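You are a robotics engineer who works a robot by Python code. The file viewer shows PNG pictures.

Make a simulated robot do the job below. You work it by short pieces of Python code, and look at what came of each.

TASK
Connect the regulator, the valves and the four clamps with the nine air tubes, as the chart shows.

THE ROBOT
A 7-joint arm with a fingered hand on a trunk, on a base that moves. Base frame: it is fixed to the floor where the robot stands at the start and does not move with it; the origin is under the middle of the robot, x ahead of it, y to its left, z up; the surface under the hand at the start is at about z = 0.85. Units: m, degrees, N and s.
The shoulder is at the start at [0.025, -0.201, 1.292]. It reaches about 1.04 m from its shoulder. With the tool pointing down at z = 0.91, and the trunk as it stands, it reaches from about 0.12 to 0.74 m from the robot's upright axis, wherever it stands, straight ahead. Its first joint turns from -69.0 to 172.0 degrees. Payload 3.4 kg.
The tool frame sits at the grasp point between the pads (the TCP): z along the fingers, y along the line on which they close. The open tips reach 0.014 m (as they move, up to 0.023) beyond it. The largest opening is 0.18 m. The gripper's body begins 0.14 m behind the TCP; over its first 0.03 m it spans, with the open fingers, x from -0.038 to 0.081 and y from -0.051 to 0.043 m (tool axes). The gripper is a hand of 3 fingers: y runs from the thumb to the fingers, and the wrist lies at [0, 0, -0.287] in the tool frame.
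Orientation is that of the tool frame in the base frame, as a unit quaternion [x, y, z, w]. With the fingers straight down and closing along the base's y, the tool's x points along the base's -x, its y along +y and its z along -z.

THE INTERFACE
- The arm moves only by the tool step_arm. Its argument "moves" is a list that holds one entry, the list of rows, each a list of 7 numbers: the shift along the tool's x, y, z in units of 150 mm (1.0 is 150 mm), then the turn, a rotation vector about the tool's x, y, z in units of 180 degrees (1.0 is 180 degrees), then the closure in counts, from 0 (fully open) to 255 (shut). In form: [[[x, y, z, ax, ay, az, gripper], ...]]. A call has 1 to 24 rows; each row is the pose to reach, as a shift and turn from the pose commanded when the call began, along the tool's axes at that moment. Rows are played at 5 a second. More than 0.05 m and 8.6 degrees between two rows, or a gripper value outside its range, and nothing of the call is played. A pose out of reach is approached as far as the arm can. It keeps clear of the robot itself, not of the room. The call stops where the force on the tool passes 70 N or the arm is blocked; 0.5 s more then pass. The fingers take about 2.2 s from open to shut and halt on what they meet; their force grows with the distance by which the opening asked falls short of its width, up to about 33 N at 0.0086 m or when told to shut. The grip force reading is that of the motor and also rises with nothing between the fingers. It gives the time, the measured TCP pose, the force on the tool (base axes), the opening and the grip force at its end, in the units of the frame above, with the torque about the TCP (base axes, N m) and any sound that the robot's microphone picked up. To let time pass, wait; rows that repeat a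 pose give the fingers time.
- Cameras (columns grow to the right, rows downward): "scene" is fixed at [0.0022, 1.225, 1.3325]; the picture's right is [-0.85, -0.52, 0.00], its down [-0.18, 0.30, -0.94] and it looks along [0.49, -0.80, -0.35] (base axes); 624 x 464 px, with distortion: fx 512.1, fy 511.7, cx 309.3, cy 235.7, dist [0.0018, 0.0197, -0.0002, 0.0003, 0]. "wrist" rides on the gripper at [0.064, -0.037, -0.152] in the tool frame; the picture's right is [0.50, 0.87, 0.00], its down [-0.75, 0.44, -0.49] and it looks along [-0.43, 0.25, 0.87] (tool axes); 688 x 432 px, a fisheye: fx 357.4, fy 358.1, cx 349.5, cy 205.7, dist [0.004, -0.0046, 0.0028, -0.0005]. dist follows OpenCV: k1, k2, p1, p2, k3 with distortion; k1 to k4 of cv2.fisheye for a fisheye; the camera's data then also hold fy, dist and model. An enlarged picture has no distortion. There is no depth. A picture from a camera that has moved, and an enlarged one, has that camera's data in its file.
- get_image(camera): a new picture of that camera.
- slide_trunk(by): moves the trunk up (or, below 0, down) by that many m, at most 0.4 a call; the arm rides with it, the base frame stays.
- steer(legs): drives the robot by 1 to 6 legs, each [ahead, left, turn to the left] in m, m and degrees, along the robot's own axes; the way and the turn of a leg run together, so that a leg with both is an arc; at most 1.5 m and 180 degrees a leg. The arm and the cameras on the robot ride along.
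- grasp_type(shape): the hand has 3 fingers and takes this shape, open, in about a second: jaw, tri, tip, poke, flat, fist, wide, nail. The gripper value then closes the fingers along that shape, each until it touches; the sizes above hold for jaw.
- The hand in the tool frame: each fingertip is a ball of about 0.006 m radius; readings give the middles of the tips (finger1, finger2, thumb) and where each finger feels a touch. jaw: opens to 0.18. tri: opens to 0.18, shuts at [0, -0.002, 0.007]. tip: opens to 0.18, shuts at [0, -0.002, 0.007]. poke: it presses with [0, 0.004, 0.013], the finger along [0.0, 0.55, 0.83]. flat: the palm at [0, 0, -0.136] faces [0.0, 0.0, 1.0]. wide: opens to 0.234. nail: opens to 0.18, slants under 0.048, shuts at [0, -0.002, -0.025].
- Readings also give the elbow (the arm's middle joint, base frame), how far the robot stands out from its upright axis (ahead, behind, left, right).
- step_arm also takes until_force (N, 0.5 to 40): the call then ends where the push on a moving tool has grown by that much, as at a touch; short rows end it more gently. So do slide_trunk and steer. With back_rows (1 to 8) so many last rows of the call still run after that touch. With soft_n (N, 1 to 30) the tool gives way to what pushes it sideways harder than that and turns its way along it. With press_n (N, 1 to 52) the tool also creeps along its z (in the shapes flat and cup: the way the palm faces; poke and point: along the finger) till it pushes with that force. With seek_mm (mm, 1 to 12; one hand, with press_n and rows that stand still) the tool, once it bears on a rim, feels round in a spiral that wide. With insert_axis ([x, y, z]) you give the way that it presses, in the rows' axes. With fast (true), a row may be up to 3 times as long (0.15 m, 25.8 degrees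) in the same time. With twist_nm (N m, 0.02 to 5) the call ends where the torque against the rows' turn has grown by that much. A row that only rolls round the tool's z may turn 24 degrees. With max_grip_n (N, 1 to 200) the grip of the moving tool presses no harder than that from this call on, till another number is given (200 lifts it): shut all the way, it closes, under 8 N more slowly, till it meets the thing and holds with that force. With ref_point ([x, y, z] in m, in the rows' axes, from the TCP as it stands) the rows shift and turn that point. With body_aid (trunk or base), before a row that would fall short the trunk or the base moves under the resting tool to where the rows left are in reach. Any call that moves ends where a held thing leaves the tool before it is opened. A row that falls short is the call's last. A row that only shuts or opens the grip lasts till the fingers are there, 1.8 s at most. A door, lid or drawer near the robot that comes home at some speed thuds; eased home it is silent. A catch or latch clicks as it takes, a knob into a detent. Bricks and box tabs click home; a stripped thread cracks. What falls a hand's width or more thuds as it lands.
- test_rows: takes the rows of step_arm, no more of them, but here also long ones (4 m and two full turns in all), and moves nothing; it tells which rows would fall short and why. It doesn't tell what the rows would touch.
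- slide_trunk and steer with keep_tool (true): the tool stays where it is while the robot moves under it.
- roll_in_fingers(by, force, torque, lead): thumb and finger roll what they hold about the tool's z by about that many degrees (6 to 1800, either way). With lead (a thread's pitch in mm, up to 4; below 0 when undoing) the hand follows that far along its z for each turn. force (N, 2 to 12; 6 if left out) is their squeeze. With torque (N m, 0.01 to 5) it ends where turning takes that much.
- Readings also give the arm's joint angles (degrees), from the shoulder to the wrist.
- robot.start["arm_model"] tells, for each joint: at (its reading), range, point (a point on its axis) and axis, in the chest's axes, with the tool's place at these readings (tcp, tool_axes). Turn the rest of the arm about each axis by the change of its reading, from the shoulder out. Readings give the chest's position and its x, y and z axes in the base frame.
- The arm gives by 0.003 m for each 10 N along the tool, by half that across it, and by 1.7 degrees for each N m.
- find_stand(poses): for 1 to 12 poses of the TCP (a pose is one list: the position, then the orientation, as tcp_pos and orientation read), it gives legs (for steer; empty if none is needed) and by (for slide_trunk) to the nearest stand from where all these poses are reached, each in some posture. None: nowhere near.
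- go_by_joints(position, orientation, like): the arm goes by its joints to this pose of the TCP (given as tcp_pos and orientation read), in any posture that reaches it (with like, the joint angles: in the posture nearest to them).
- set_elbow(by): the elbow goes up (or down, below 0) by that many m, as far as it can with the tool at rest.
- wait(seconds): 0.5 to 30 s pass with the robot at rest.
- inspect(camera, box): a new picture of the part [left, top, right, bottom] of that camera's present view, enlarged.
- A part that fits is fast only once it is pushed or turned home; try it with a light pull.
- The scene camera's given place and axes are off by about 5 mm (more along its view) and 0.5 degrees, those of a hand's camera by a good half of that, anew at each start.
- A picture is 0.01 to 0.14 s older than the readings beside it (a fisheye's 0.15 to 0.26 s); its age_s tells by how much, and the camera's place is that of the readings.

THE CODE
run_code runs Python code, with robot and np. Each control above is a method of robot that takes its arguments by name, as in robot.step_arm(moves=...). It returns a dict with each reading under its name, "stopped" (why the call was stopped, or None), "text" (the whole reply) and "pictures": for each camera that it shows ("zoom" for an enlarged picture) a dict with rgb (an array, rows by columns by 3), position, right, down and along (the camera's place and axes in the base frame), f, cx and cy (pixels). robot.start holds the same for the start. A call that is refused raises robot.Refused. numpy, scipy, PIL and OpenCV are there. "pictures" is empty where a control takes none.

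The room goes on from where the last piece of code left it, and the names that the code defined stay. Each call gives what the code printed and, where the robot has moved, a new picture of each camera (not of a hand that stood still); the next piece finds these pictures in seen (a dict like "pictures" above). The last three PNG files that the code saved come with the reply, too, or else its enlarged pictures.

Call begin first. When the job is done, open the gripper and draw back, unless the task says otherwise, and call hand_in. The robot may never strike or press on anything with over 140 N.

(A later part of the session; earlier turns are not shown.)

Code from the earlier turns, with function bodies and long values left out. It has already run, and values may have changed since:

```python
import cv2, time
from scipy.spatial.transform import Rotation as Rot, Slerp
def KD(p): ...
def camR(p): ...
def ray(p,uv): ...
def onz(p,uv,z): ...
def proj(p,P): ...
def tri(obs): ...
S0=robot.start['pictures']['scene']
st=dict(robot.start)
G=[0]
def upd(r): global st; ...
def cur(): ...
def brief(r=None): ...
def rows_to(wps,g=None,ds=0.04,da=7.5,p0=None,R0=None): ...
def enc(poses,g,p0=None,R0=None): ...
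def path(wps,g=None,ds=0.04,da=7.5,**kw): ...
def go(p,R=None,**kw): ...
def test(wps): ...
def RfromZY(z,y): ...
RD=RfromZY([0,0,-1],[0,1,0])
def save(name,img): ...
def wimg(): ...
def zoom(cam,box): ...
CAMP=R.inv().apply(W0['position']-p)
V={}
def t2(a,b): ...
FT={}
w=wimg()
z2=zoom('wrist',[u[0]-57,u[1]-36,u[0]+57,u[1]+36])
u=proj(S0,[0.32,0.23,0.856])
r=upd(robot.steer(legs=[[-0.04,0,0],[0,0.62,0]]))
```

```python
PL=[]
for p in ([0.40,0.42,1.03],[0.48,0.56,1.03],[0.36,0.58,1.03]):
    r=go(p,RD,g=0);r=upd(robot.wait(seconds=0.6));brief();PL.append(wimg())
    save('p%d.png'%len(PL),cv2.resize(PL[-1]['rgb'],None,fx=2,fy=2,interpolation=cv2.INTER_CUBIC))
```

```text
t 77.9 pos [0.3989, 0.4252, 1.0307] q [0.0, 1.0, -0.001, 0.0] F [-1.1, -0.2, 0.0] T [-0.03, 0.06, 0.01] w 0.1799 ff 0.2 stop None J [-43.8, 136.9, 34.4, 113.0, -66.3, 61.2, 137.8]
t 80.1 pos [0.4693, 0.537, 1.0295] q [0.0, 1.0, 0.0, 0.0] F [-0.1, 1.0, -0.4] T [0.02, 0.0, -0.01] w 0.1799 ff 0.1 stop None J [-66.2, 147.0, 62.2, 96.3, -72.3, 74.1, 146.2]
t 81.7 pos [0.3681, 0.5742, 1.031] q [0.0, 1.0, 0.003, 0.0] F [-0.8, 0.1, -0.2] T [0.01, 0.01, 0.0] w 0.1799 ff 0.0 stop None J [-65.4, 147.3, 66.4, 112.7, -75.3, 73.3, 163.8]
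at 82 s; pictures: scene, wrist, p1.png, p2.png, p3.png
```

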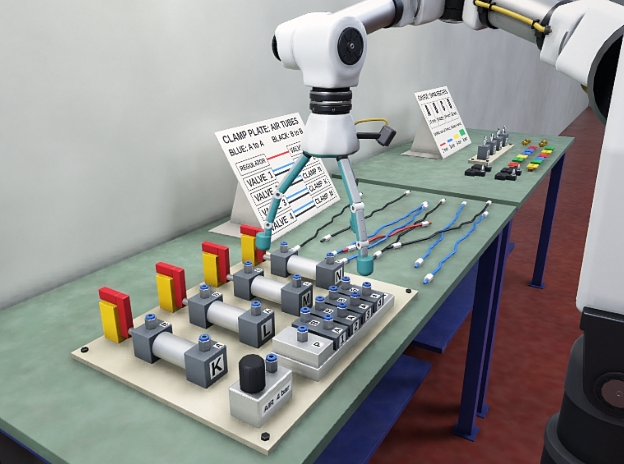

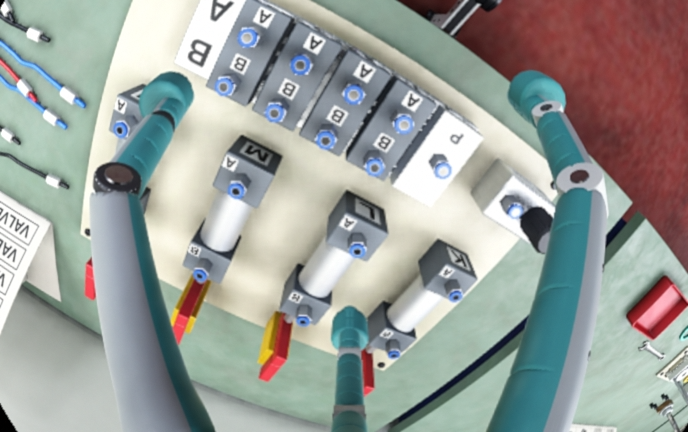

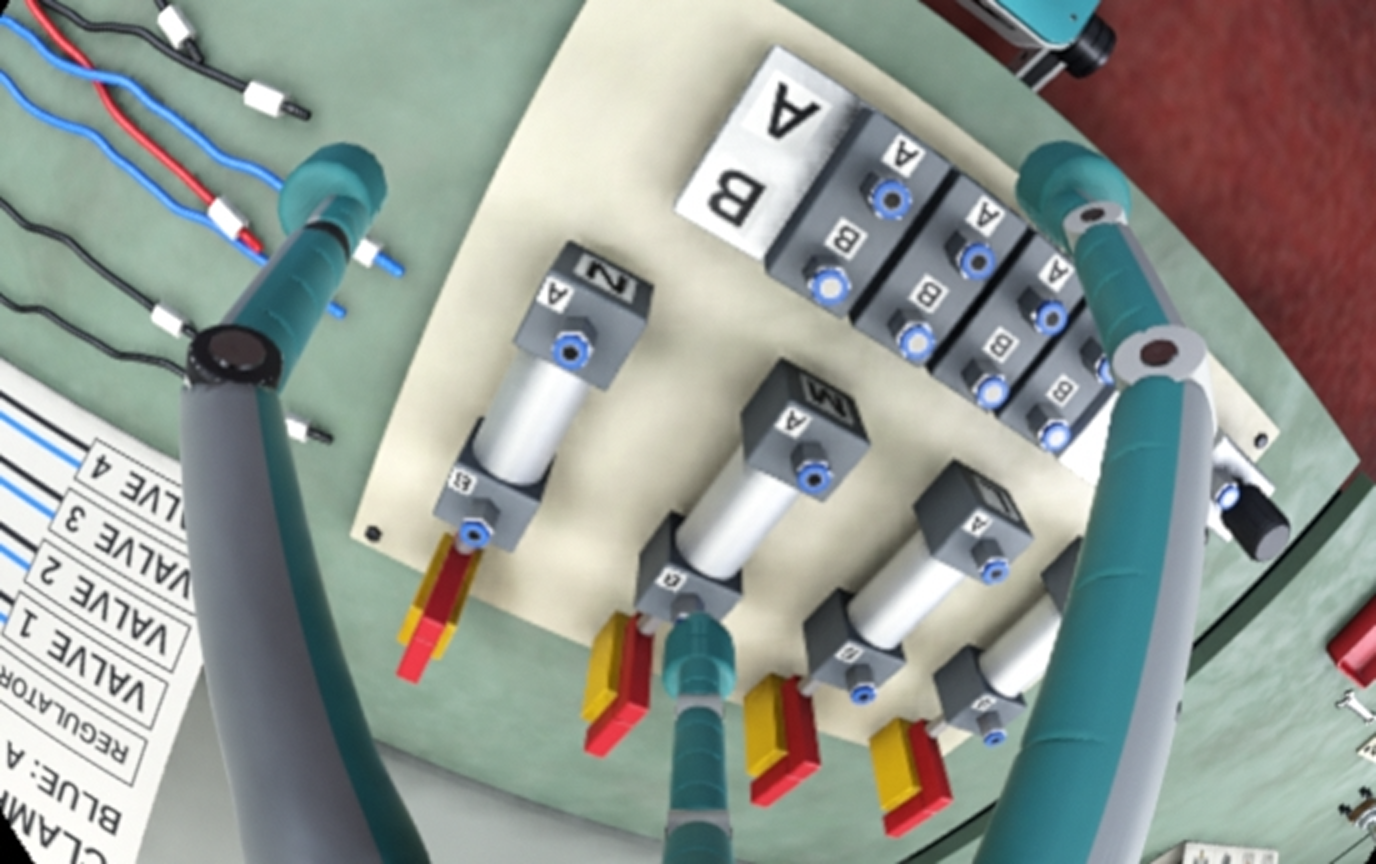

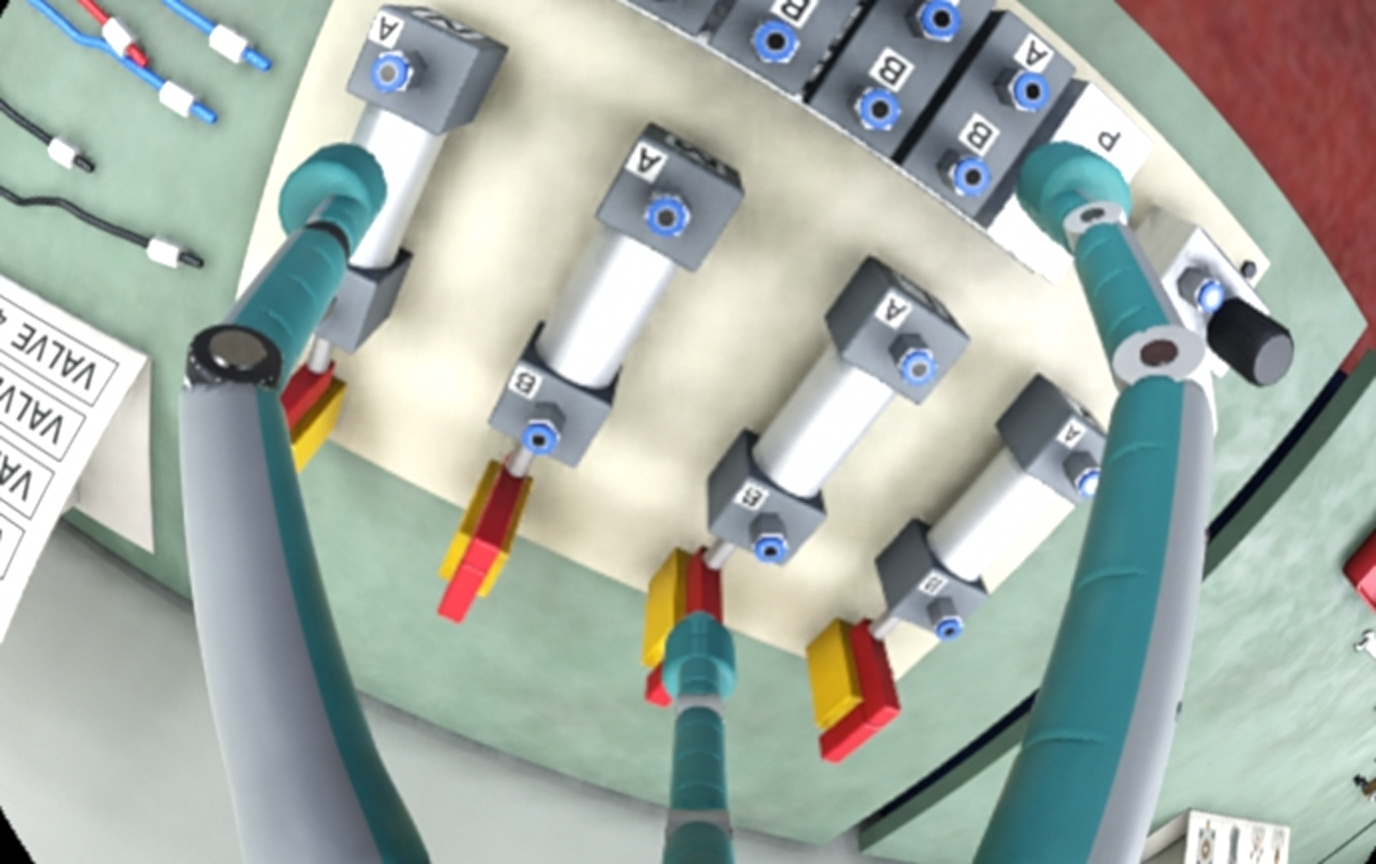

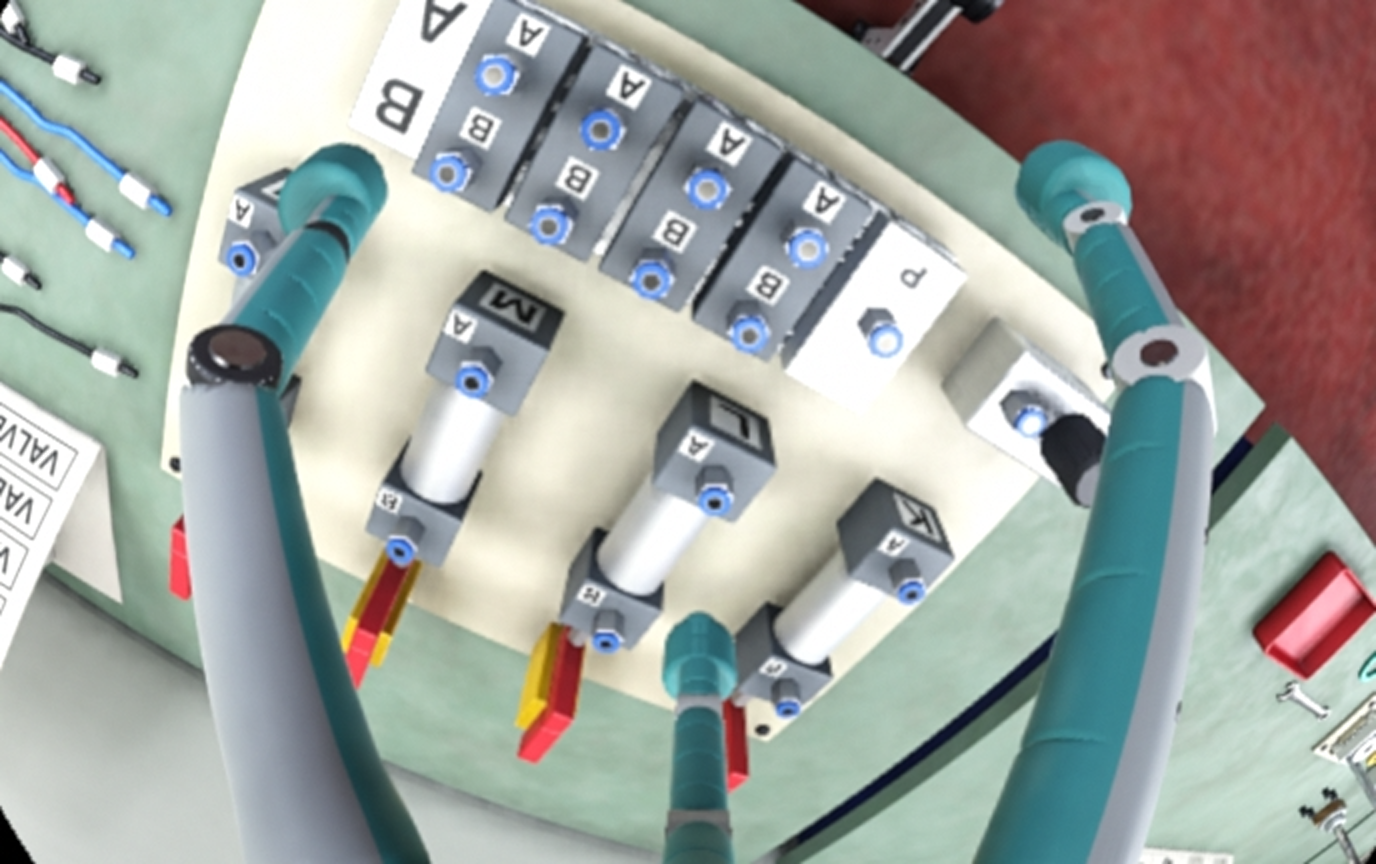

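```python
ob={'4A':[(890,199),None,(495,74)],'4B':[(829,285),None,(447,173)],'3A':[(977,261),None,(601,129)],'3B':[(916,342),(775,41),(549,226)],
'2A':[(1050,317),(941,19),(707,188)],'2B':[(990,392),(879,108),(651,281)],'1A':[None,(1031,91),(807,247)],'1B':[(1054,436),(971,177),(748,334)],
'NA':[(570,352),(389,73),(240,259)],'NB':[(474,534),None,None],'MA':[(814,479),(666,217),(471,381)],'MB':[None,(538,438),(399,550)],
'LA':[(993,571),(917,370),(714,501)],'LB':[(862,693),(769,549),(605,642)],'KA':[None,(1089,484),(910,592)],'KB':[(994,738),(948,629),(787,708)],'P':[None,None,(884,340)],'R':[(1226,496),(1209,297),(1029,423)]}
FIT={}
for n,l in ob.items():
    o=[(PL[i],np.array(u)/2-0.25) for i,u in enumerate(l) if u]
    if len(o)>1:
        X,e=tri(o);FIT[n]=X;print(n,X,np.round(e,4))
for n in ['NB','P']:
    o=[(PL[i],np.array(u)/2-0.25) for i,u in enumerate(ob[n]) if u][0]
    FIT[n]=onz(*o,0.922);print(n,FIT[n])
r=go([0.37,0.56,1.08],RD,g=228);r=upd(robot.wait(seconds=1.5));brief();print(r['fingertips'])
u=proj(S0,cur()[0]+[0,0,0.06]);
zj=zoom('scene',[u[0]-80,u[1]-60,u[0]+80,u[1]+60])
u=proj(S0,cur()[0]+[0,0,0.02]);
zj2=zoom('scene',[u[0]-52,u[1]-39,u[0]+52,u[1]+39])
zj3=zoom('wrist',[280,110,420,250])
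```

```text
4A [0.3473 0.48   0.9195] [0. 0.]
4B [0.3893 0.4792 0.9197] [0.0004 0.0004]
3A [0.3477 0.5249 0.9207] [0. 0.]
3B [0.3901 0.5235 0.9208] [0.0006 0.0016 0.001 ]
2A [0.3485 0.569  0.9204] [0.0007 0.0012 0.0006]
2B [0.3907 0.5682 0.9208] [0.0005 0.0015 0.001 ]
1A [0.3491 0.6146 0.9166] [0.0004 0.0004]
1B [0.3913 0.613  0.9205] [0.0008 0.0013 0.0005]
NA [0.4643 0.403  0.9233] [0.0004 0.0013 0.0011]
MA [0.4653 0.5223 0.9249] [0.0009 0.0017 0.0011]
MB [0.5829 0.5202 0.9164] [0.0012 0.0012]
LA [0.4688 0.6432 0.9213] [0.001  0.0014 0.0006]
LB [0.5799 0.6407 0.922 ] [0.0009 0.0017 0.0008]
KA [0.4724 0.7671 0.9165] [0.0006 0.0006]
KB [0.5812 0.7609 0.9226] [0.0014 0.0017 0.001 ]
R [0.3614 0.7492 0.9195] [0.0009 0.0012 0.0003]
NB [0.5776 0.4019 0.922 ]
P [0.3643 0.6624 0.922 ]
t 84.3 pos [0.3689, 0.5613, 1.0785] q [0.0, 1.0, -0.001, 0.003] F [0.2, -0.2, -0.9] T [0.01, -0.06, 0.0] w 0.0206 ff 12.4 stop None J [-56.5, 146.3, 62.3, 112.7, -68.0, 73.3, 159.2]
[[0.0119, 0.0068, 0.0058], [-0.013, 0.0077, 0.0058], [0.0, -0.0151, 0.0069]]
at 84 s; pictures: scene, wrist, 089_zoom.png, 090_zoom.png, 091_zoom.png
```

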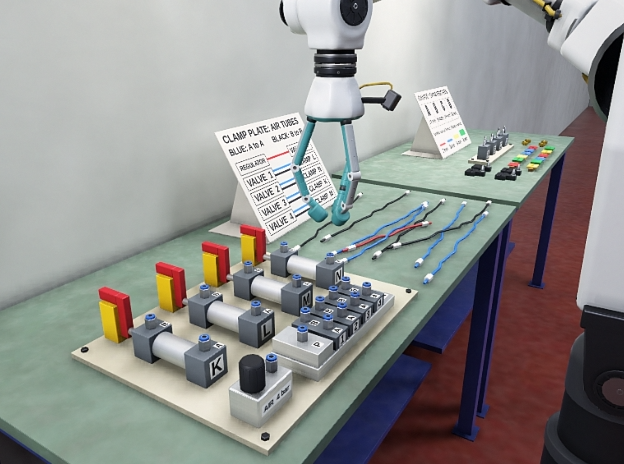

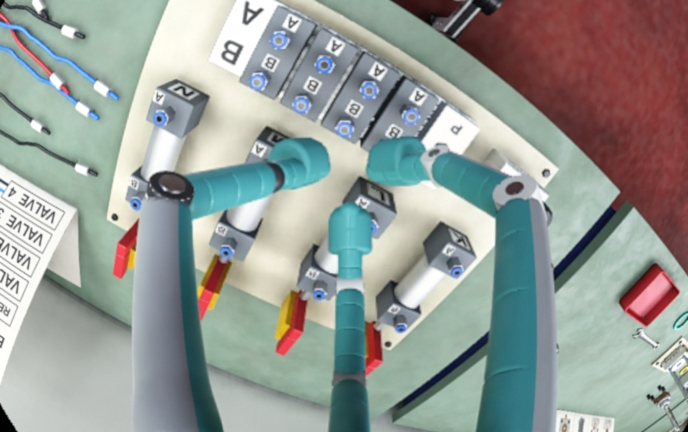

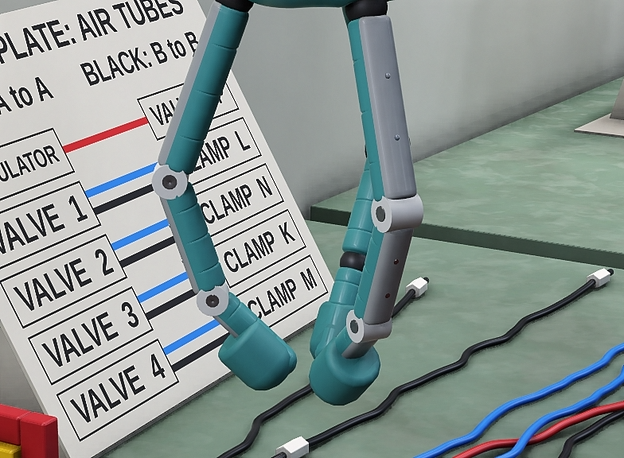

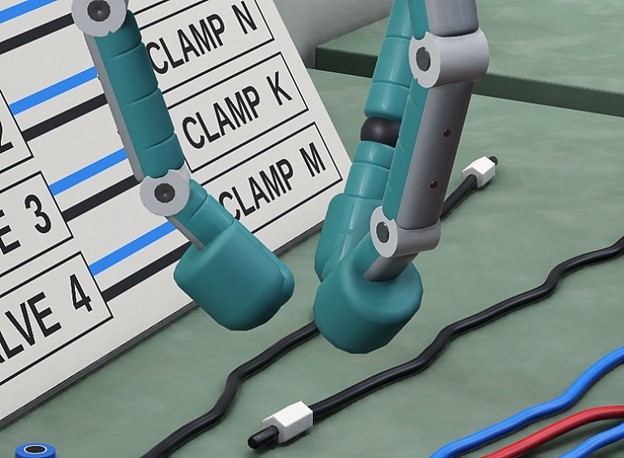

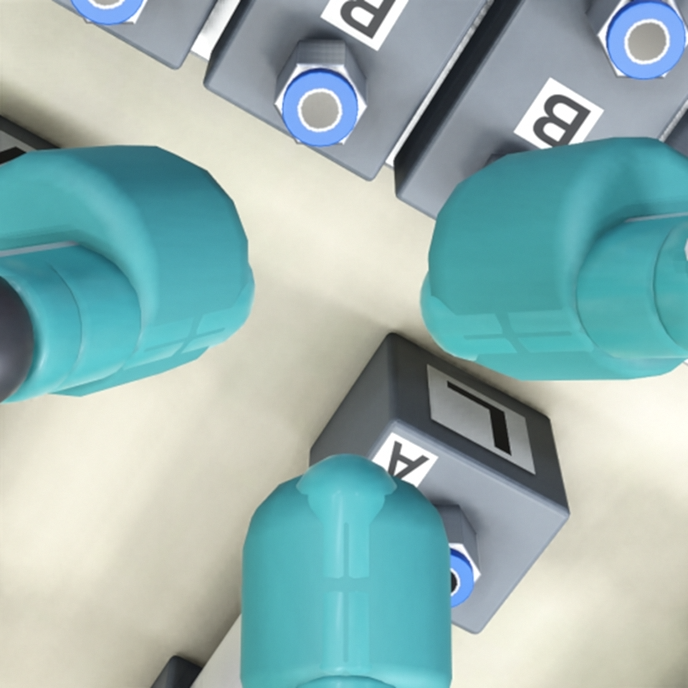

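```python
p,R=cur()
dr=R.apply([-0.866,0.5,0]);dz=R.apply([0,0,1]);nn=np.cross(dr,dz)
def onpl(pic,uv,p0,n):
    d=ray(pic,uv);o=np.array(pic['position']);return o+d*((p0-o)@n/(d@n))
for n,uv in dict(pip=(97,9),dip=(163,192),b1=(175,275),b2=(215,322),b3=(240,331),b4=(270,320),b5=(292,292),b6=(290,270),b7=(232,222),b8=(200,240)).items():
    X=onpl(zj2,uv,p,nn)-p;print(n,round(X@dr,4),round(X@dz,4))
for n,uv in dict(base=(232,8),pip=(169,182)).items():
    X=onpl(zj,uv,p,nn)-p;print(n,round(X@dr,4),round(X@dz,4))
for f in st['fingertips']: print(proj(zj2,p+R.apply(f)),proj(zj3,p+R.apply(f)))
u=proj(S0,FIT['R']);zz=zoom('scene',[u[0]-52,u[1]-39,u[0]+52,u[1]+39]);print(proj(zz,FIT['R']))
u=proj(S0,FIT['2A']);zz2=zoom('scene',[u[0]-52,u[1]-39,u[0]+52,u[1]+39]);print([(k,proj(zz2,FIT[k])) for k in FIT if k[0] in '1234P'])
```

```text
pip 0.0576 -0.0792
dip 0.0406 -0.0305
b1 0.0374 -0.0077
b2 0.0267 0.0053
b3 0.02 0.0078
b4 0.012 0.0046
b5 0.0063 -0.0034
b6 0.007 -0.0095
b7 0.0224 -0.0225
b8 0.0308 -0.0175
base 0.0328 -0.1469
pip 0.0573 -0.079
[342.2117 340.1891] [451.8834 276.4091]
[258.4547 324.4935] [336.3736 466.7245]
[342.4885 313.2935] [205.6841 266.1487]
[315.1416 230.1621]
[('4A', array([460.3938, 113.9117])), ('4B', array([338.8523,  79.9904])), ('3A', array([391.4016, 169.595 ])), ('3B', array([266.5357, 132.2833])), ('2A', array([316.4751, 233.6433])), ('2B', array([187.9748, 193.3079])), ('1A', array([232.7479, 317.0615])), ('1B', array([102.0425, 260.4167])), ('P', array([ 88.3652, 364.9757]))]
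at 84 s; pictures: 093_zoom.png, 094_zoom.png
```

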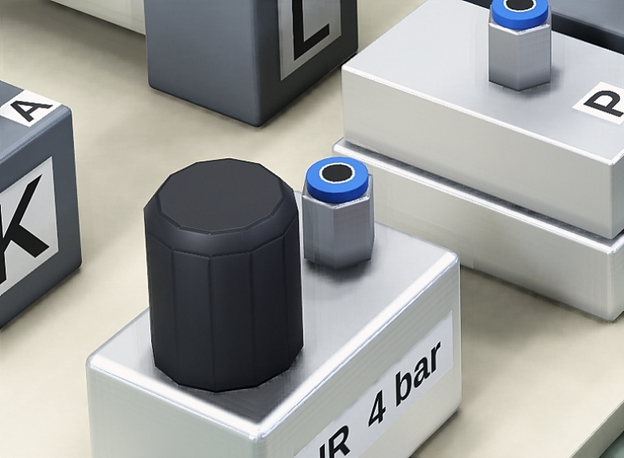

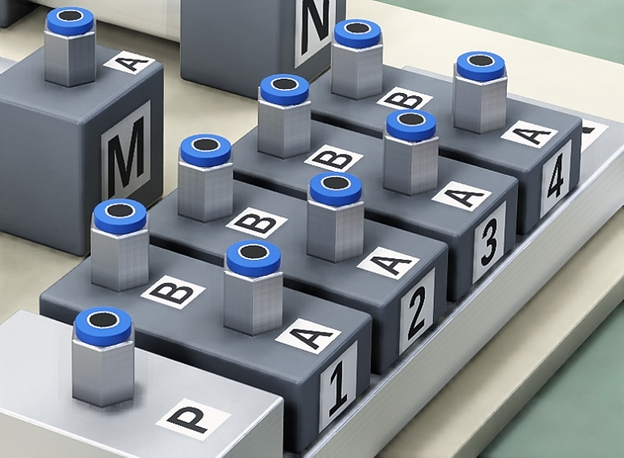

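```python
from scipy.optimize import least_squares
AM=robot.start['arm_model'];Q0=np.radians(AM['at']);AX=np.array(AM['axis']);AX/=np.linalg.norm(AX,axis=1)[:,None];PT=np.array(AM['point']);LIM=np.radians(AM['range'])
def rodr(a,t):
    K=np.array([[0,-a[2],a[1]],[a[2],0,-a[0]],[-a[1],a[0],0]]);return np.eye(3)+np.sin(t)*K+(1-np.cos(t))*K@K
TA=np.array(AM['tool_axes']).T
def chest():
    return np.array(st['chest position']),np.array(st['chest axes']).T
def fk(q,ch=None,full=False):
    cp,cR=ch or chest();R=cR.copy();t=cp.copy();pts=[];axs=[]
    for i in range(7):
        pts.append(R@PT[i]+t);axs.append(R@AX[i])
        Ri=rodr(AX[i],q[i]-Q0[i]);t=t+R@(PT[i]-Ri@PT[i]);R=R@Ri
    p=R@np.array(AM['tcp'])+t
    return (p,R@TA,np.array(pts),np.array(axs)) if full else (p,R@TA)
def qnow(): return np.radians(st['joint angles'])
pp,RR=fk(qnow());print(pp,st['tcp_pos'],np.degrees((Rot.from_matrix(RR).inv()*cur()[1]).as_rotvec()))
def ik(p,R,q0,ch=None,it=80,mar=4,center=0.0):
    q=q0.copy();Rm=R.as_matrix();lo=LIM[:,0]+np.radians(mar);hi=LIM[:,1]-np.radians(mar);mid=(lo+hi)/2;hw=(hi-lo)/2
    for k in range(it):
        pp,RR,pts,axs=fk(q,ch,True)
        e=np.r_[p-pp,0.3*Rot.from_matrix(Rm@RR.T).as_rotvec()]
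        if np.linalg.norm(e)<2e-4 and (center==0 or k>it-15): break
        J=np.r_[np.cross(axs,pp-pts).T,0.3*axs.T]
        act=np.ones(7)
        for _ in range(2):
            Ja=J*act;Ji=Ja.T@np.linalg.inv(Ja@Ja.T+1e-4*np.eye(6));dq=Ji@e
            if center and k<it-15: dq+=act*((np.eye(7)-Ji@Ja)@(-center*((q-mid)/hw)**5))
            bl=((q<=lo+1e-6)&(dq<0))|((q>=hi-1e-6)&(dq>0))
            if not bl.any():break
            act[bl]=0
        m=np.abs(dq).max()
        if m>0.3:dq*=0.3/m
        q=np.clip(q+dq,lo,hi)
    return q,np.linalg.norm(e)
def hole(z,near=None):
    im=z['rgb'].astype(int);m=((im[...,2]-im[...,0]>55)&(im[...,2]>110)).astype(np.uint8)
    cs,h=cv2.findContours(m,cv2.RETR_CCOMP,cv2.CHAIN_APPROX_NONE);best=None
    if h is None:return None
    near=np.array(im.shape[1::-1])/2 if near is None else near
    for c,hh in zip(cs,h[0]):
        if hh[3]<0 or len(c)<40: continue
        e=cv2.fitEllipse(c);A=cv2.contourArea(c)
        if abs(A/(np.pi/4*e[1][0]*e[1][1])-1)>0.03: continue
        d=np.linalg.norm(np.array(e[0])-near)
        if best is None or d<best[0]:best=(d,np.array(e[0]),e[1])
    return best
def zat(cam,pic,X,half=57):
    u=proj(pic,X);H,W=pic['rgb'].shape[:2]
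    hy=half if cam=='wrist' else half*464/624
    x0=int(np.clip(u[0]-half,0,W-2*half));y0=int(np.clip(u[1]-hy,0,H-2*hy))
    return zoom(cam,[x0,y0,x0+2*half,y0+int(2*hy)])
CAL=[]
def calview():
    w=wimg();p,R=cur();n=0
    for k,X in FIT.items():
        if (X-w['position'])@w['along']<0.05: continue
        u=proj(w,X)
        if not(70<u[0]<618 and 30<u[1]<400): continue
        z=zat('wrist',w,X);b=hole(z,proj(z,X))
        if b and b[0]<90:
            dia=max(b[2])/z['f']*np.linalg.norm(X-z['position'])
            if 0.006<dia<0.0095:
                CAL.append(dict(k=k,p=p,R=R,cp=z['position'].copy(),cR=camR(w),d=ray(z,b[1]),dia=dia));n+=1
    print('views',n)
r=go([0.38,0.52,1.03],RD,g=0);r=upd(robot.wait(seconds=1.5));calview()
def Rz(a): return Rot.from_euler('z',a,degrees=True)
def Rx(a): return Rot.from_euler('x',a,degrees=True)
def Ry(a): return Rot.from_euler('y',a,degrees=True)
for p,R in [([0.47,0.60,1.03],Rx(20)*Rz(45)*RD),([0.45,0.55,1.02],Rx(15)*Rz(90)*RD),([0.50,0.55,1.03],Rx(20)*Rz(140)*RD),([0.45,0.64,1.03],Rx(30)*Ry(-20)*Rz(140)*RD)]:
    print(test([(p,R)])[:200])
print([round(c['dia'],4) for c in CAL])
```

```text
[0.3666 0.568  1.0798] [0.3689, 0.5613, 1.0785] [-0.3056 -0.1225 -0.0544]
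views 9
every row is in reach
fingertips at the last pose, as now bent (base frame): [[0.379, 0.578, 1.015], [0.497, 0.689, 1.055], [0.54, 0.538, 0.999]]
every row is in reach
fingertips at the last pose, as now bent (base frame): [[0.404, 0.47, 0.991], [0.404, 0.632, 1.035], [0.548, 0.551, 1.012]]
every row is in reach
fingertips at the last pose, as now bent (base frame): [[0.535, 0.467, 0.992], [0.407, 0.567, 1.029], [0.563, 0.621, 1.047]]
every row is in reach
fingertips at the last pose, as now bent (base frame): [[0.485, 0.558, 0.988], [0.365, 0.673, 1.004], [0.512, 0.696, 1.078]]
[np.float64(0.0093), np.float64(0.0094), np.float64(0.0086), np.float64(0.0095), np.float64(0.0088), np.float64(0.0091), np.float64(0.0084), np.float64(0.0092), np.float64(0.0088)]
at 87 s; pictures: scene, wrist, 113_zoom.png, 114_zoom.png, 115_zoom.png
```

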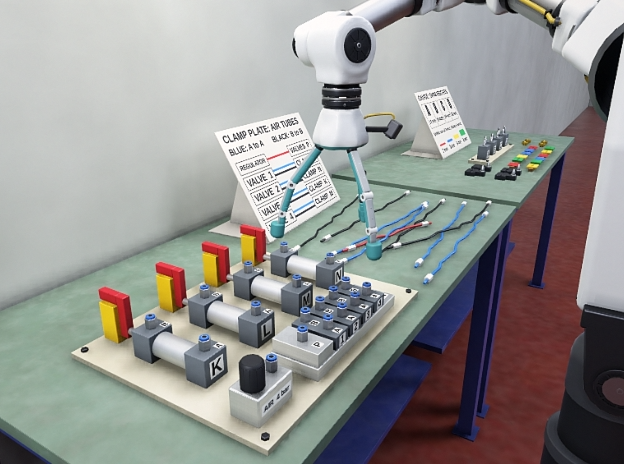

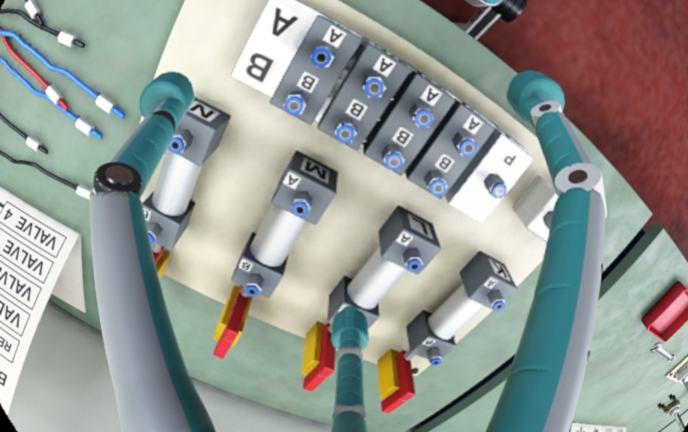

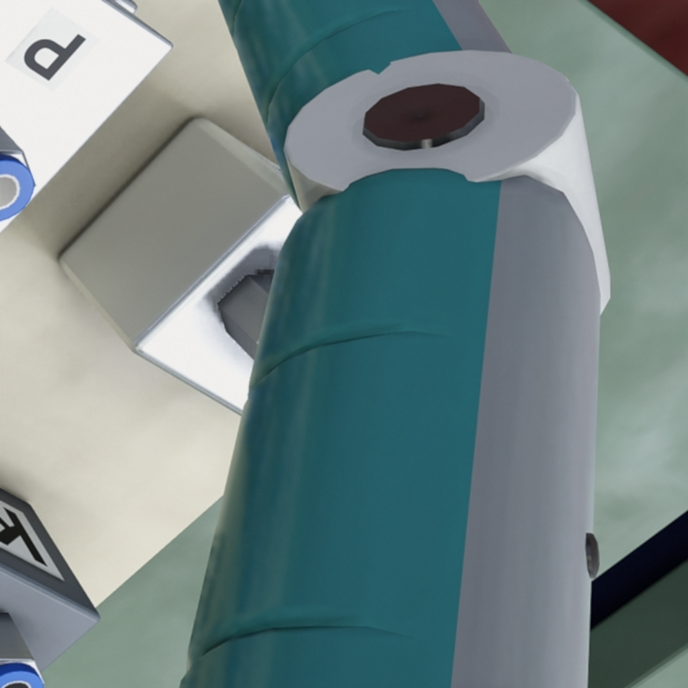

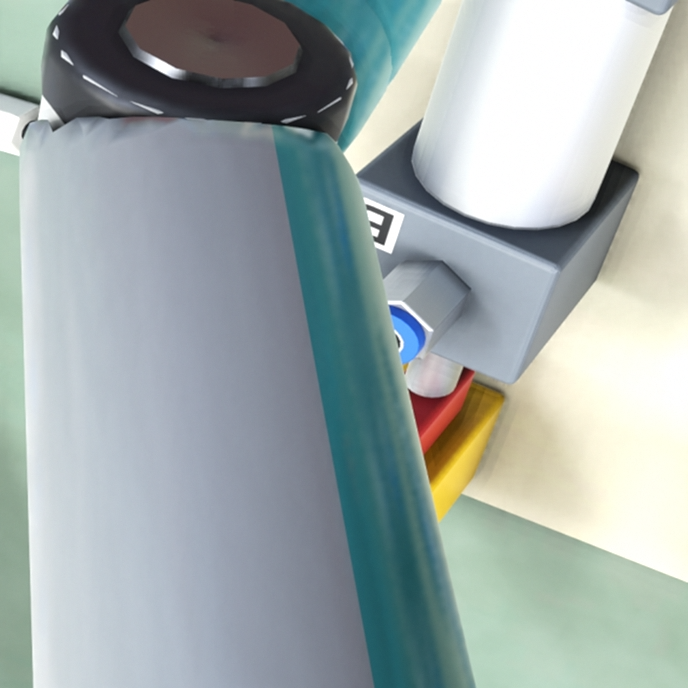

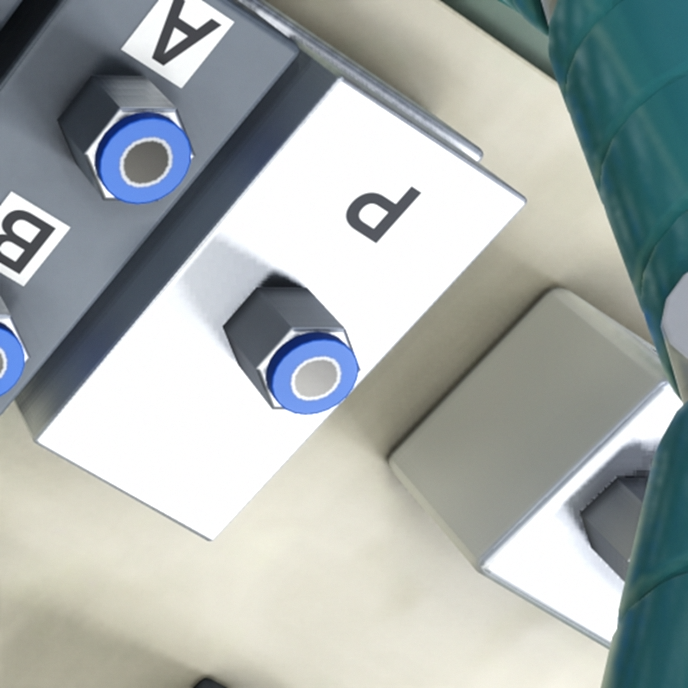

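```python
def calview():
    w=wimg();p,R=cur();n=0
    for k,X in FIT.items():
        if (X-w['position'])@w['along']<0.05: continue
        u=proj(w,X)
        if not(90<u[0]<600 and 30<u[1]<400): continue
        z=zat('wrist',w,X);b=hole(z,proj(z,X))
        if b and b[0]<100:
            dia=max(b[2])/z['f']*((X-z['position'])@z['along'])
            if 0.006<dia<0.0115:
                CAL.append(dict(k=k,p=p,R=R,cp=z['position'].copy(),cR=camR(w),d=ray(z,b[1]),dia=dia));n+=1
    print('views',n)
CAL=[];calview()
for p,R in [([0.47,0.60,1.04],Rx(20)*Rz(45)*RD),([0.45,0.55,1.03],Rx(15)*Rz(90)*RD),([0.50,0.55,1.04],Rx(20)*Rz(140)*RD),([0.45,0.64,1.04],Rx(30)*Ry(-20)*Rz(140)*RD),([0.50,0.68,1.05],Rx(40)*Rz(60)*RD),([0.50,0.42,1.04],Rx(0)*Rz(60)*RD),([0.42,0.45,1.05],Rx(40)*Rz(60)*RD)]:
    go(p,R);upd(robot.wait(seconds=0.8));brief();calview()
save('a.png',wimg()['rgb']);save('b.png',np.zeros((8,8,3)));save('c.png',np.zeros((8,8,3)))
```

```text
views 15
t 89.6 pos [0.4716, 0.5978, 1.0412] q [-0.376, 0.91, 0.162, 0.065] F [-0.2, -0.1, 0.4] T [-0.01, -0.05, 0.01] w 0.1797 ff 0.1 stop None J [-64.7, 143.0, 56.4, 98.3, -57.7, 55.0, 90.7]
views 8
t 92.4 pos [0.4516, 0.552, 1.0282] q [0.702, -0.7, -0.093, -0.091] F [0.2, -0.1, -0.2] T [0.0, -0.03, 0.01] w 0.1797 ff 0.1 stop None J [-60.8, 139.9, 52.0, 103.1, -61.4, 56.6, 47.1]
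views 13
t 95.1 pos [0.4981, 0.5485, 1.041] q [0.926, -0.334, -0.058, -0.163] F [0.6, -0.2, 0.0] T [0.03, 0.0, 0.0] w 0.1797 ff 0.0 stop None J [-62.7, 139.8, 51.9, 94.7, -53.8, 56.2, -13.9]
views 14
t 98.0 pos [0.4489, 0.6411, 1.0387] q [0.877, -0.371, 0.072, -0.296] F [-0.6, 0.2, -0.7] T [-0.02, 0.01, -0.01] w 0.1797 ff 0.1 stop None J [-50.3, 147.9, 42.7, 119.0, -90.0, 22.6, 39.4]
views 9
t 102.4 pos [0.5017, 0.6812, 1.0508] q [-0.472, 0.811, 0.299, 0.172] F [0.2, -1.1, 0.1] T [-0.03, 0.02, 0.03] w 0.1797 ff 0.2 stop None J [-67.2, 145.7, 48.4, 96.6, -29.1, 35.6, 49.9]
views 2
t 105.3 pos [0.4984, 0.4195, 1.0419] q [-0.5, 0.866, -0.002, -0.004] F [0.2, 0.4, 0.4] T [-0.01, -0.03, 0.0] w 0.1797 ff 0.1 stop None J [-49.6, 143.8, 35.3, 93.9, -57.7, 63.9, 64.7]
views 18
t 107.9 pos [0.421, 0.4511, 1.0485] q [-0.47, 0.813, 0.297, 0.173] F [-0.8, 0.7, -0.5] T [0.0, -0.01, 0.01] w 0.1797 ff 0.0 stop None J [-52.2, 113.0, 33.5, 107.4, -38.4, 50.9, 37.5]
views 15
at 108 s; pictures: scene, wrist, a.png, b.png, c.png
```

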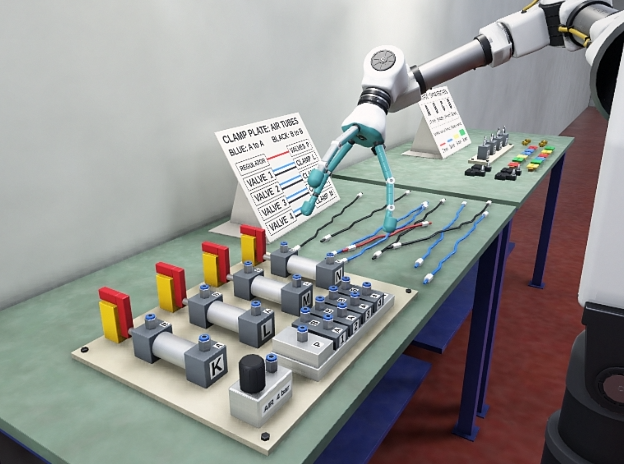

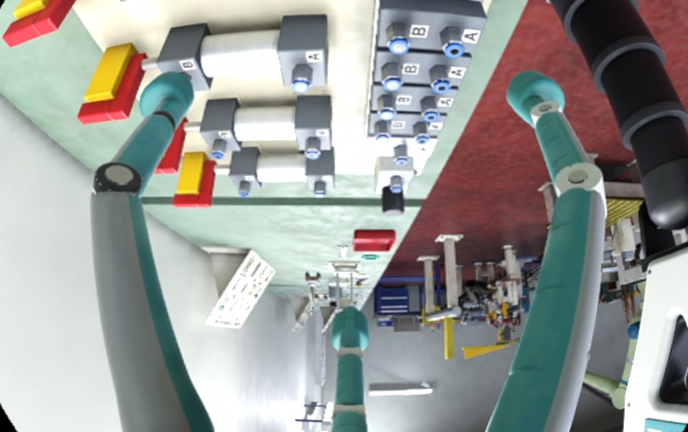

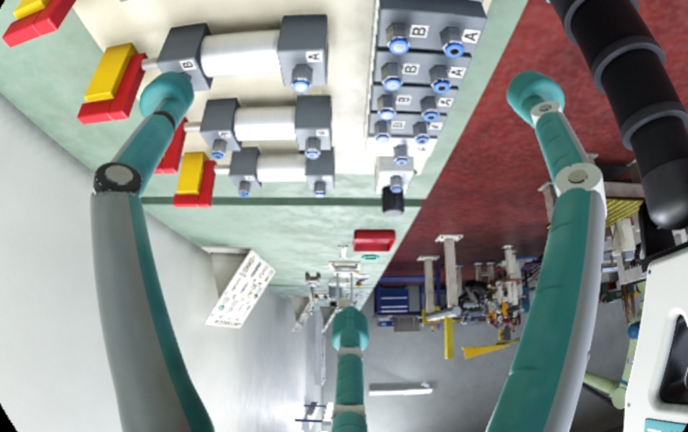

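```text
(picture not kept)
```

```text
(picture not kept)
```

```python
keys=list(FIT)
for c in CAL[::9]: print(c['R'].inv().apply(c['cp']-c['p']))
def res(x,cal):
    dp=x[:3];dR=Rot.from_rotvec(x[3:6]).as_matrix();P=x[6:].reshape(-1,3);o=[]
    for c in cal:
        d=c['cR']@dR@c['cR'].T@c['d'];cp=c['cp']+c['cR']@dp;X=P[keys.index(c['k'])]
        o+=list(np.cross(d,X-cp))
    return np.r_[o,dp*0.05,x[3:6]*0.03]
x0=np.r_[np.zeros(6),np.array([FIT[k] for k in keys]).ravel()]
s=least_squares(res,x0,args=(CAL,),loss='soft_l1',f_scale=0.0007)
e=np.linalg.norm(res(s.x,CAL)[:-6].reshape(-1,3),axis=1)
print(s.x[:3],np.degrees(s.x[3:6]),np.round(e*1000,1))
for k,P in zip(keys,s.x[6:].reshape(-1,3)):print(k,P,sum(c['k']==k for c in CAL))
```

```text
[ 0.0623 -0.0375 -0.1531]
[ 0.0623 -0.0375 -0.1531]
[ 0.0617 -0.0364 -0.1518]
[ 0.0642 -0.0342 -0.1534]
[ 0.0638 -0.037  -0.1517]
[ 0.0638 -0.037  -0.1517]
[ 0.0632 -0.0393 -0.1513]
[ 0.0628 -0.0362 -0.1527]
[ 0.0628 -0.0362 -0.1527]
[ 0.0643 -0.0369 -0.1542]
[ 0.0643 -0.0369 -0.1542]
[ 0.0008 -0.0035 -0.0077] [-0.0527 -0.4157 -0.1731] [0.2 0.2 0.1 0.2 0.2 0.3 0.2 0.2 0.4 0.6 0.2 0.4 0.4 0.8 0.2 0.3 0.3 0.4 0.5 0.7 0.7 0.6 0.4 0.2 0.2 0.2 0.1 0.4 0.4 0.4 0.5 0.5 0.3 0.2 0.3 0.4 0.1
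 0.1 0.1 0.  0.2 0.4 0.5 0.4 0.1 0.4 0.1 0.3 0.7 0.6 1.  0.8 0.9 1.1 1.  1.3 1.  1.  0.9 2.4 2.4 0.6 0.6 0.5 0.4 0.4 0.1 0.  0.  0.4 0.4 0.2 0.3 0.6
 0.4 0.4 0.5 0.  0.3 0.4 0.5 0.3 0.4 0.3 0.3 0.3 0.3 0.5 0.4 0.4 0.3 0.7 0.1 0.2]
4A [0.3442 0.4754 0.9258] 4
4B [0.3864 0.4748 0.9259] 5
3A [0.3448 0.5206 0.9259] 5
3B [0.387 0.52  0.926] 5
2A [0.3455 0.5657 0.926 ] 5
2B [0.3877 0.5654 0.9259] 6
1A [0.3461 0.6112 0.9259] 7
1B [0.3884 0.6106 0.9259] 7
NA [0.4616 0.3987 0.9305] 2
MA [0.4634 0.5191 0.929 ] 6
MB [0.5749 0.517  0.9314] 2
LA [0.4651 0.6394 0.9294] 7
LB [0.5775 0.6378 0.9294] 3
KA [0.4666 0.7592 0.93  ] 8
KB [0.5787 0.7574 0.9303] 8
R [0.358  0.7466 0.9262] 6
NB [0.5675 0.3932 0.952 ] 1
P [0.3619 0.6612 0.9261] 7
at 108 s; pictures: none, as the robot has not moved
```

```python
WDP=s.x[:3].copy();WDR=Rot.from_rotvec(s.x[3:6]).as_matrix()
for k,P in zip(keys,s.x[6:].reshape(-1,3)):FIT[k]=P.copy()
FIT['NB']=FIT['NA']+(FIT['KB']-FIT['KA']);FIT['MB']=FIT['MA']+(FIT['KB']-FIT['KA'])
for k in FIT: FIT[k][2]=0.9298 if k[0] in 'KLMN' else 0.926
SDP=np.zeros(3);SDR=np.eye(3)
def fix(p,cam):
    q=dict(p);C=camR(p);dp,dR=(WDP,WDR) if cam=='wrist' else (SDP,SDR)
    q['position']=np.array(p['position'])+C@dp;C2=C@dR
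    q['right'],q['down'],q['along']=C2.T;q['cam']=cam;return q
def wimg(): return fix(robot.get_image(camera='wrist')['pictures']['wrist'],'wrist')
def simg(): return fix(robot.get_image(camera='scene')['pictures']['scene'],'scene')
def zoom(cam,box): return fix(robot.inspect(camera=cam,box=[int(x) for x in box])['pictures']['zoom'],cam)
go([0.42,0.30,1.15],Rx(10)*Rz(60)*RD)
SC=[]
for k,X in FIT.items():
    z=zat('scene',S0,X+[0,0,0.005],52);b=hole(z,proj(z,X)+[20,-25])
    if b and b[0]<40: SC.append((k,z,b[1]))
    else: print('miss',k,b)
def res2(x):
    o=[]
    for k,z,u in SC:
        C=camR(z);d=C@Rot.from_rotvec(x[3:]).as_matrix()@C.T@ray(z,u);o+=list(np.cross(d,FIT[k]-z['position']-C@x[:3]))
    return np.r_[o,x[:3]*0.03,x[3:]*0.02]
s2=least_squares(res2,np.zeros(6),loss='soft_l1',f_scale=0.0005)
print(s2.x[:3],np.degrees(s2.x[3:]),[(k,round(e*1000,1)) for (k,_,_),e in zip(SC,np.linalg.norm(res2(s2.x)[:-6].reshape(-1,3),axis=1))])
SDP=s2.x[:3].copy();SDR=Rot.from_rotvec(s2.x[3:]).as_matrix();S1=simg()
def blank():
    for n in 'xyz': save(n+'.png',np.zeros((4,4,3)))
save('a.png',np.zeros((4,4,3)))
```

```text
[-0.0012  0.0054  0.0054] [-0.266   0.0521  0.2078] [('4A', np.float64(0.2)), ('4B', np.float64(0.1)), ('3A', np.float64(0.2)), ('3B', np.float64(0.1)), ('2A', np.float64(0.2)), ('2B', np.float64(0.1)), ('1A', np.float64(0.2)), ('1B', np.float64(0.2)), ('NA', np.float64(0.3)), ('MA', np.float64(0.4)), ('MB', np.float64(0.2)), ('LA', np.float64(0.4)), ('LB', np.float64(0.4)), ('KA', np.float64(0.5)), ('KB', np.float64(0.5)), ('R', np.float64(0.3)), ('NB', np.float64(0.2)), ('P', np.float64(0.2))]
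at 110 s; pictures: scene, wrist
```

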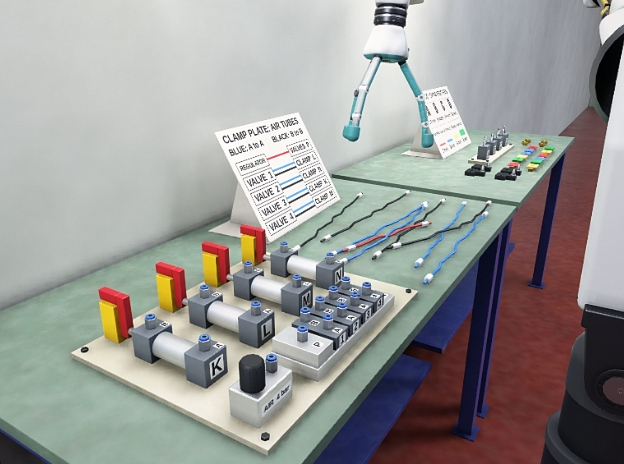

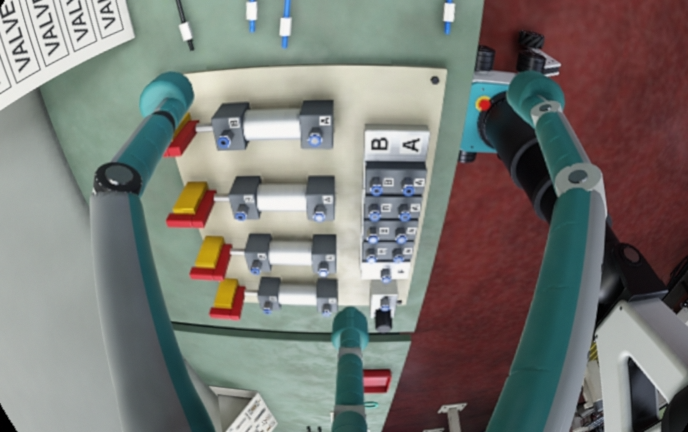

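```python
R=Rz(60)*RD
go([0.385,0.275,1.0],R,g=225);go([0.385,0.275,0.885],R);brief()
r=go([0.385,0.275,0.85],R,ds=0.002,until_force=3);print(r['text'])
r=upd(robot.wait(seconds=1));print(r['text'])
z=zat('scene',S1,cur()[0],52)
for f in st['fingertips']: print(proj(z,cur()[0]+cur()[1].apply(f)))
```

```text
t 112.4 pos [0.3845, 0.2752, 0.8855] q [-0.5, 0.866, 0.0, 0.0] F [-0.4, -0.5, 0.1] T [-0.02, 0.0, 0.01] w 0.0189 ff 0.0 stop None J [-50.9, 122.0, 19.3, 107.3, -79.7, 50.2, 63.4]
STOP stopped in row 13: the force on the tool changed by as much as was asked; the commanded pose now lies on the row's line, as far along as the tool got
time: 115.5
tcp_pos: [0.3864, 0.2747, 0.8638]
orientation: [-0.5, 0.866, 0.0, 0.001]
force: [0.4, -0.6, 1.8]
torque: [0.02, 0.0, 0.03]
gripper_width: 0.0217
finger_force: 0.0
shape: jaw
fingertips: [[0.0153, 0.0091, 0.0073], [-0.0138, 0.0088, 0.0068], [-0.0003, -0.0172, 0.0073]]
touch: [-, [-0.0133, 0.0087, 0.0146], -]
joint angles: [-54.3, 123.0, 19.5, 105.9, -80.2, 47.4, 63.6]
elbow: [0.1809, 0.1062, 1.3922]
joints allow a turn about the tool's z of: [130.0, -230.0]
trunk travel left (down, up): [-0.398, 0.145]
robot x, y, heading: [-0.04, 0.6245, -0.1]
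stands out: [0.524, 0.28, 0.254, 0.609]
chest position: [-0.0332, 0.6169, 1.2915]
chest axes: [[0.9998, -0.0001, -0.0176], [0.0002, 1.0, 0.0051], [0.0176, -0.0051, 0.9998]]
stopped in row 13: the force on the tool changed by as much as was asked; the commanded pose now lies on the row's line, as far along as the tool got
time: 116.5
tcp_pos: [0.3866, 0.2745, 0.8636]
orientation: [-0.5, 0.866, 0.0, 0.001]
force: [-0.4, -0.3, 1.9]
mean force: [-0.03, -0.23, 1.41]
torque: [0.03, 0.02, -0.01]
gripper_width: 0.0226
finger_force: 0.0
shape: jaw
fingertips: [[0.0153, 0.0091, 0.0073], [-0.0151, 0.0088, 0.0072], [-0.0003, -0.0172, 0.0073]]
touch: [[0.015, 0.0089, 0.014], [-0.0141, 0.0088, 0.0139], -]
joint angles: [-54.3, 123.1, 19.5, 105.9, -80.3, 47.4, 63.6]
elbow: [0.1809, 0.1062, 1.3922]
trunk travel left (down, up): [-0.398, 0.145]
robot x, y, heading: [-0.04, 0.6245, -0.1]
stands out: [0.524, 0.28, 0.254, 0.609]
chest position: [-0.033, 0.6167, 1.2915]
chest axes: [[0.9998, -0.0001, -0.0178], [0.0002, 1.0, 0.0053], [0.0178, -0.0053, 0.9998]]
[360.7973 254.1276]
[292.4147 270.7477]
[282.7575 236.2544]
at 116 s; pictures: scene, wrist, 275_zoom.png
```

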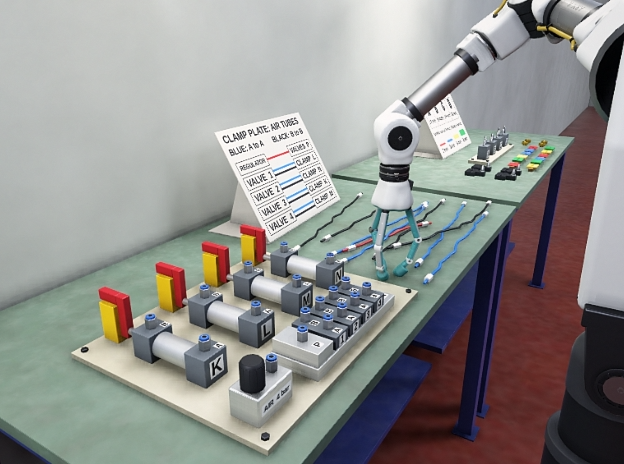

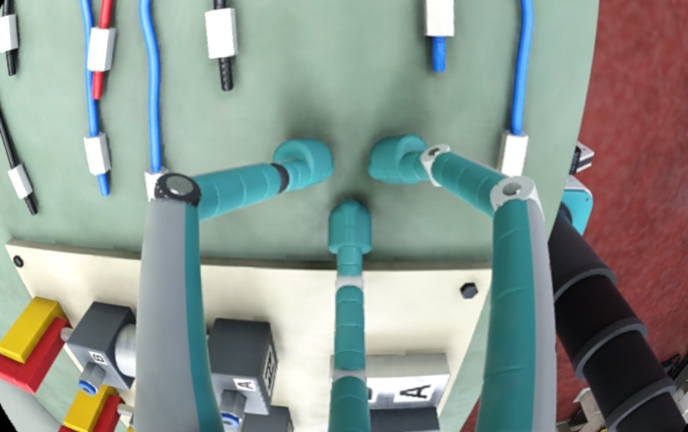

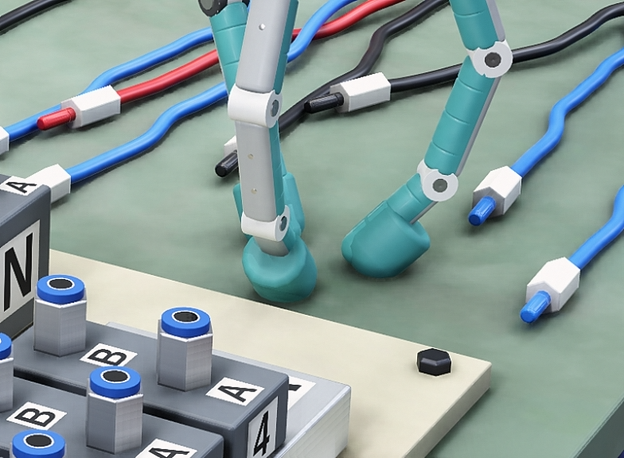

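```python
go([0.385,0.275,0.95],R,g=225);go([0.45,0.25,1.0],R,g=0)
def grip_R(d,el,top='thumb'):
    d=np.array(d,float);d/=np.linalg.norm(d);up=np.array([0,0,1.])-d*d[2];up/=np.linalg.norm(up);t=np.radians(el)
    z=d*np.cos(t)-up*np.sin(t);y=-(up*np.cos(t)+d*np.sin(t))
    R=RfromZY(z,y)
    return R*Rz({'thumb':0,'f1':-120,'f2':120}[top])
for top in ['thumb','f1']:
    Rg=grip_R([-0.1,1,0],45,top);print(top,Rg.apply([0.866,0.5,0]),Rg.apply([0,-1,0]),Rg.apply(CAMP))
    print(test([([0.62,0.24,0.93],Rg),([0.626,0.27,0.862],Rg)])[:300])
    print(np.degrees(ik(np.array([0.626,0.27,0.862]),Rg,qnow(),center=0.1)[0]))
brief()
```

```text
thumb [ 0.8969 -0.2656 -0.3536] [-0.0704  0.7036  0.7071] [ 0.0713 -0.0761  0.1342]
would fall short: row 1, 2 (row 1: joint 1, 2 at its end (1 is at the shoulder); short by 0.04 m and 27.0 degrees; the last pose is in reach with the trunk moved by -0.1 m; with body_aid the robot looks for a place from which the rows are in reach)
fingertips at the last pose, as now bent (base fram
[ -62.      143.       -7.1939   78.7167   30.4376   53.1162 -149.7871]
f1 [-0.0703  0.7036  0.7071] [-0.8265 -0.438  -0.3536] [-0.0546 -0.0884  0.1345]
would fall short: row 1, 2 (row 1: joint 1, 2 at its end (1 is at the shoulder); short by 0.089 m and 56.0 degrees; the last pose is in reach with the trunk moved by -0.1 m; with body_aid the robot looks for a place from which the rows are in reach)
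fingertips at the last pose, as now bent (base fra
[-62.     143.      -7.1959  78.7163  30.4392  53.114   90.2117]
t 118.9 pos [0.4495, 0.252, 1.0012] q [-0.5, 0.866, 0.002, -0.001] F [0.5, 0.2, 0.2] T [-0.04, 0.0, 0.0] w 0.1139 ff 0.0 stop None J [-41.7, 123.5, 22.7, 97.4, -67.1, 64.3, 50.9]
at 119 s; pictures: scene, wrist
```

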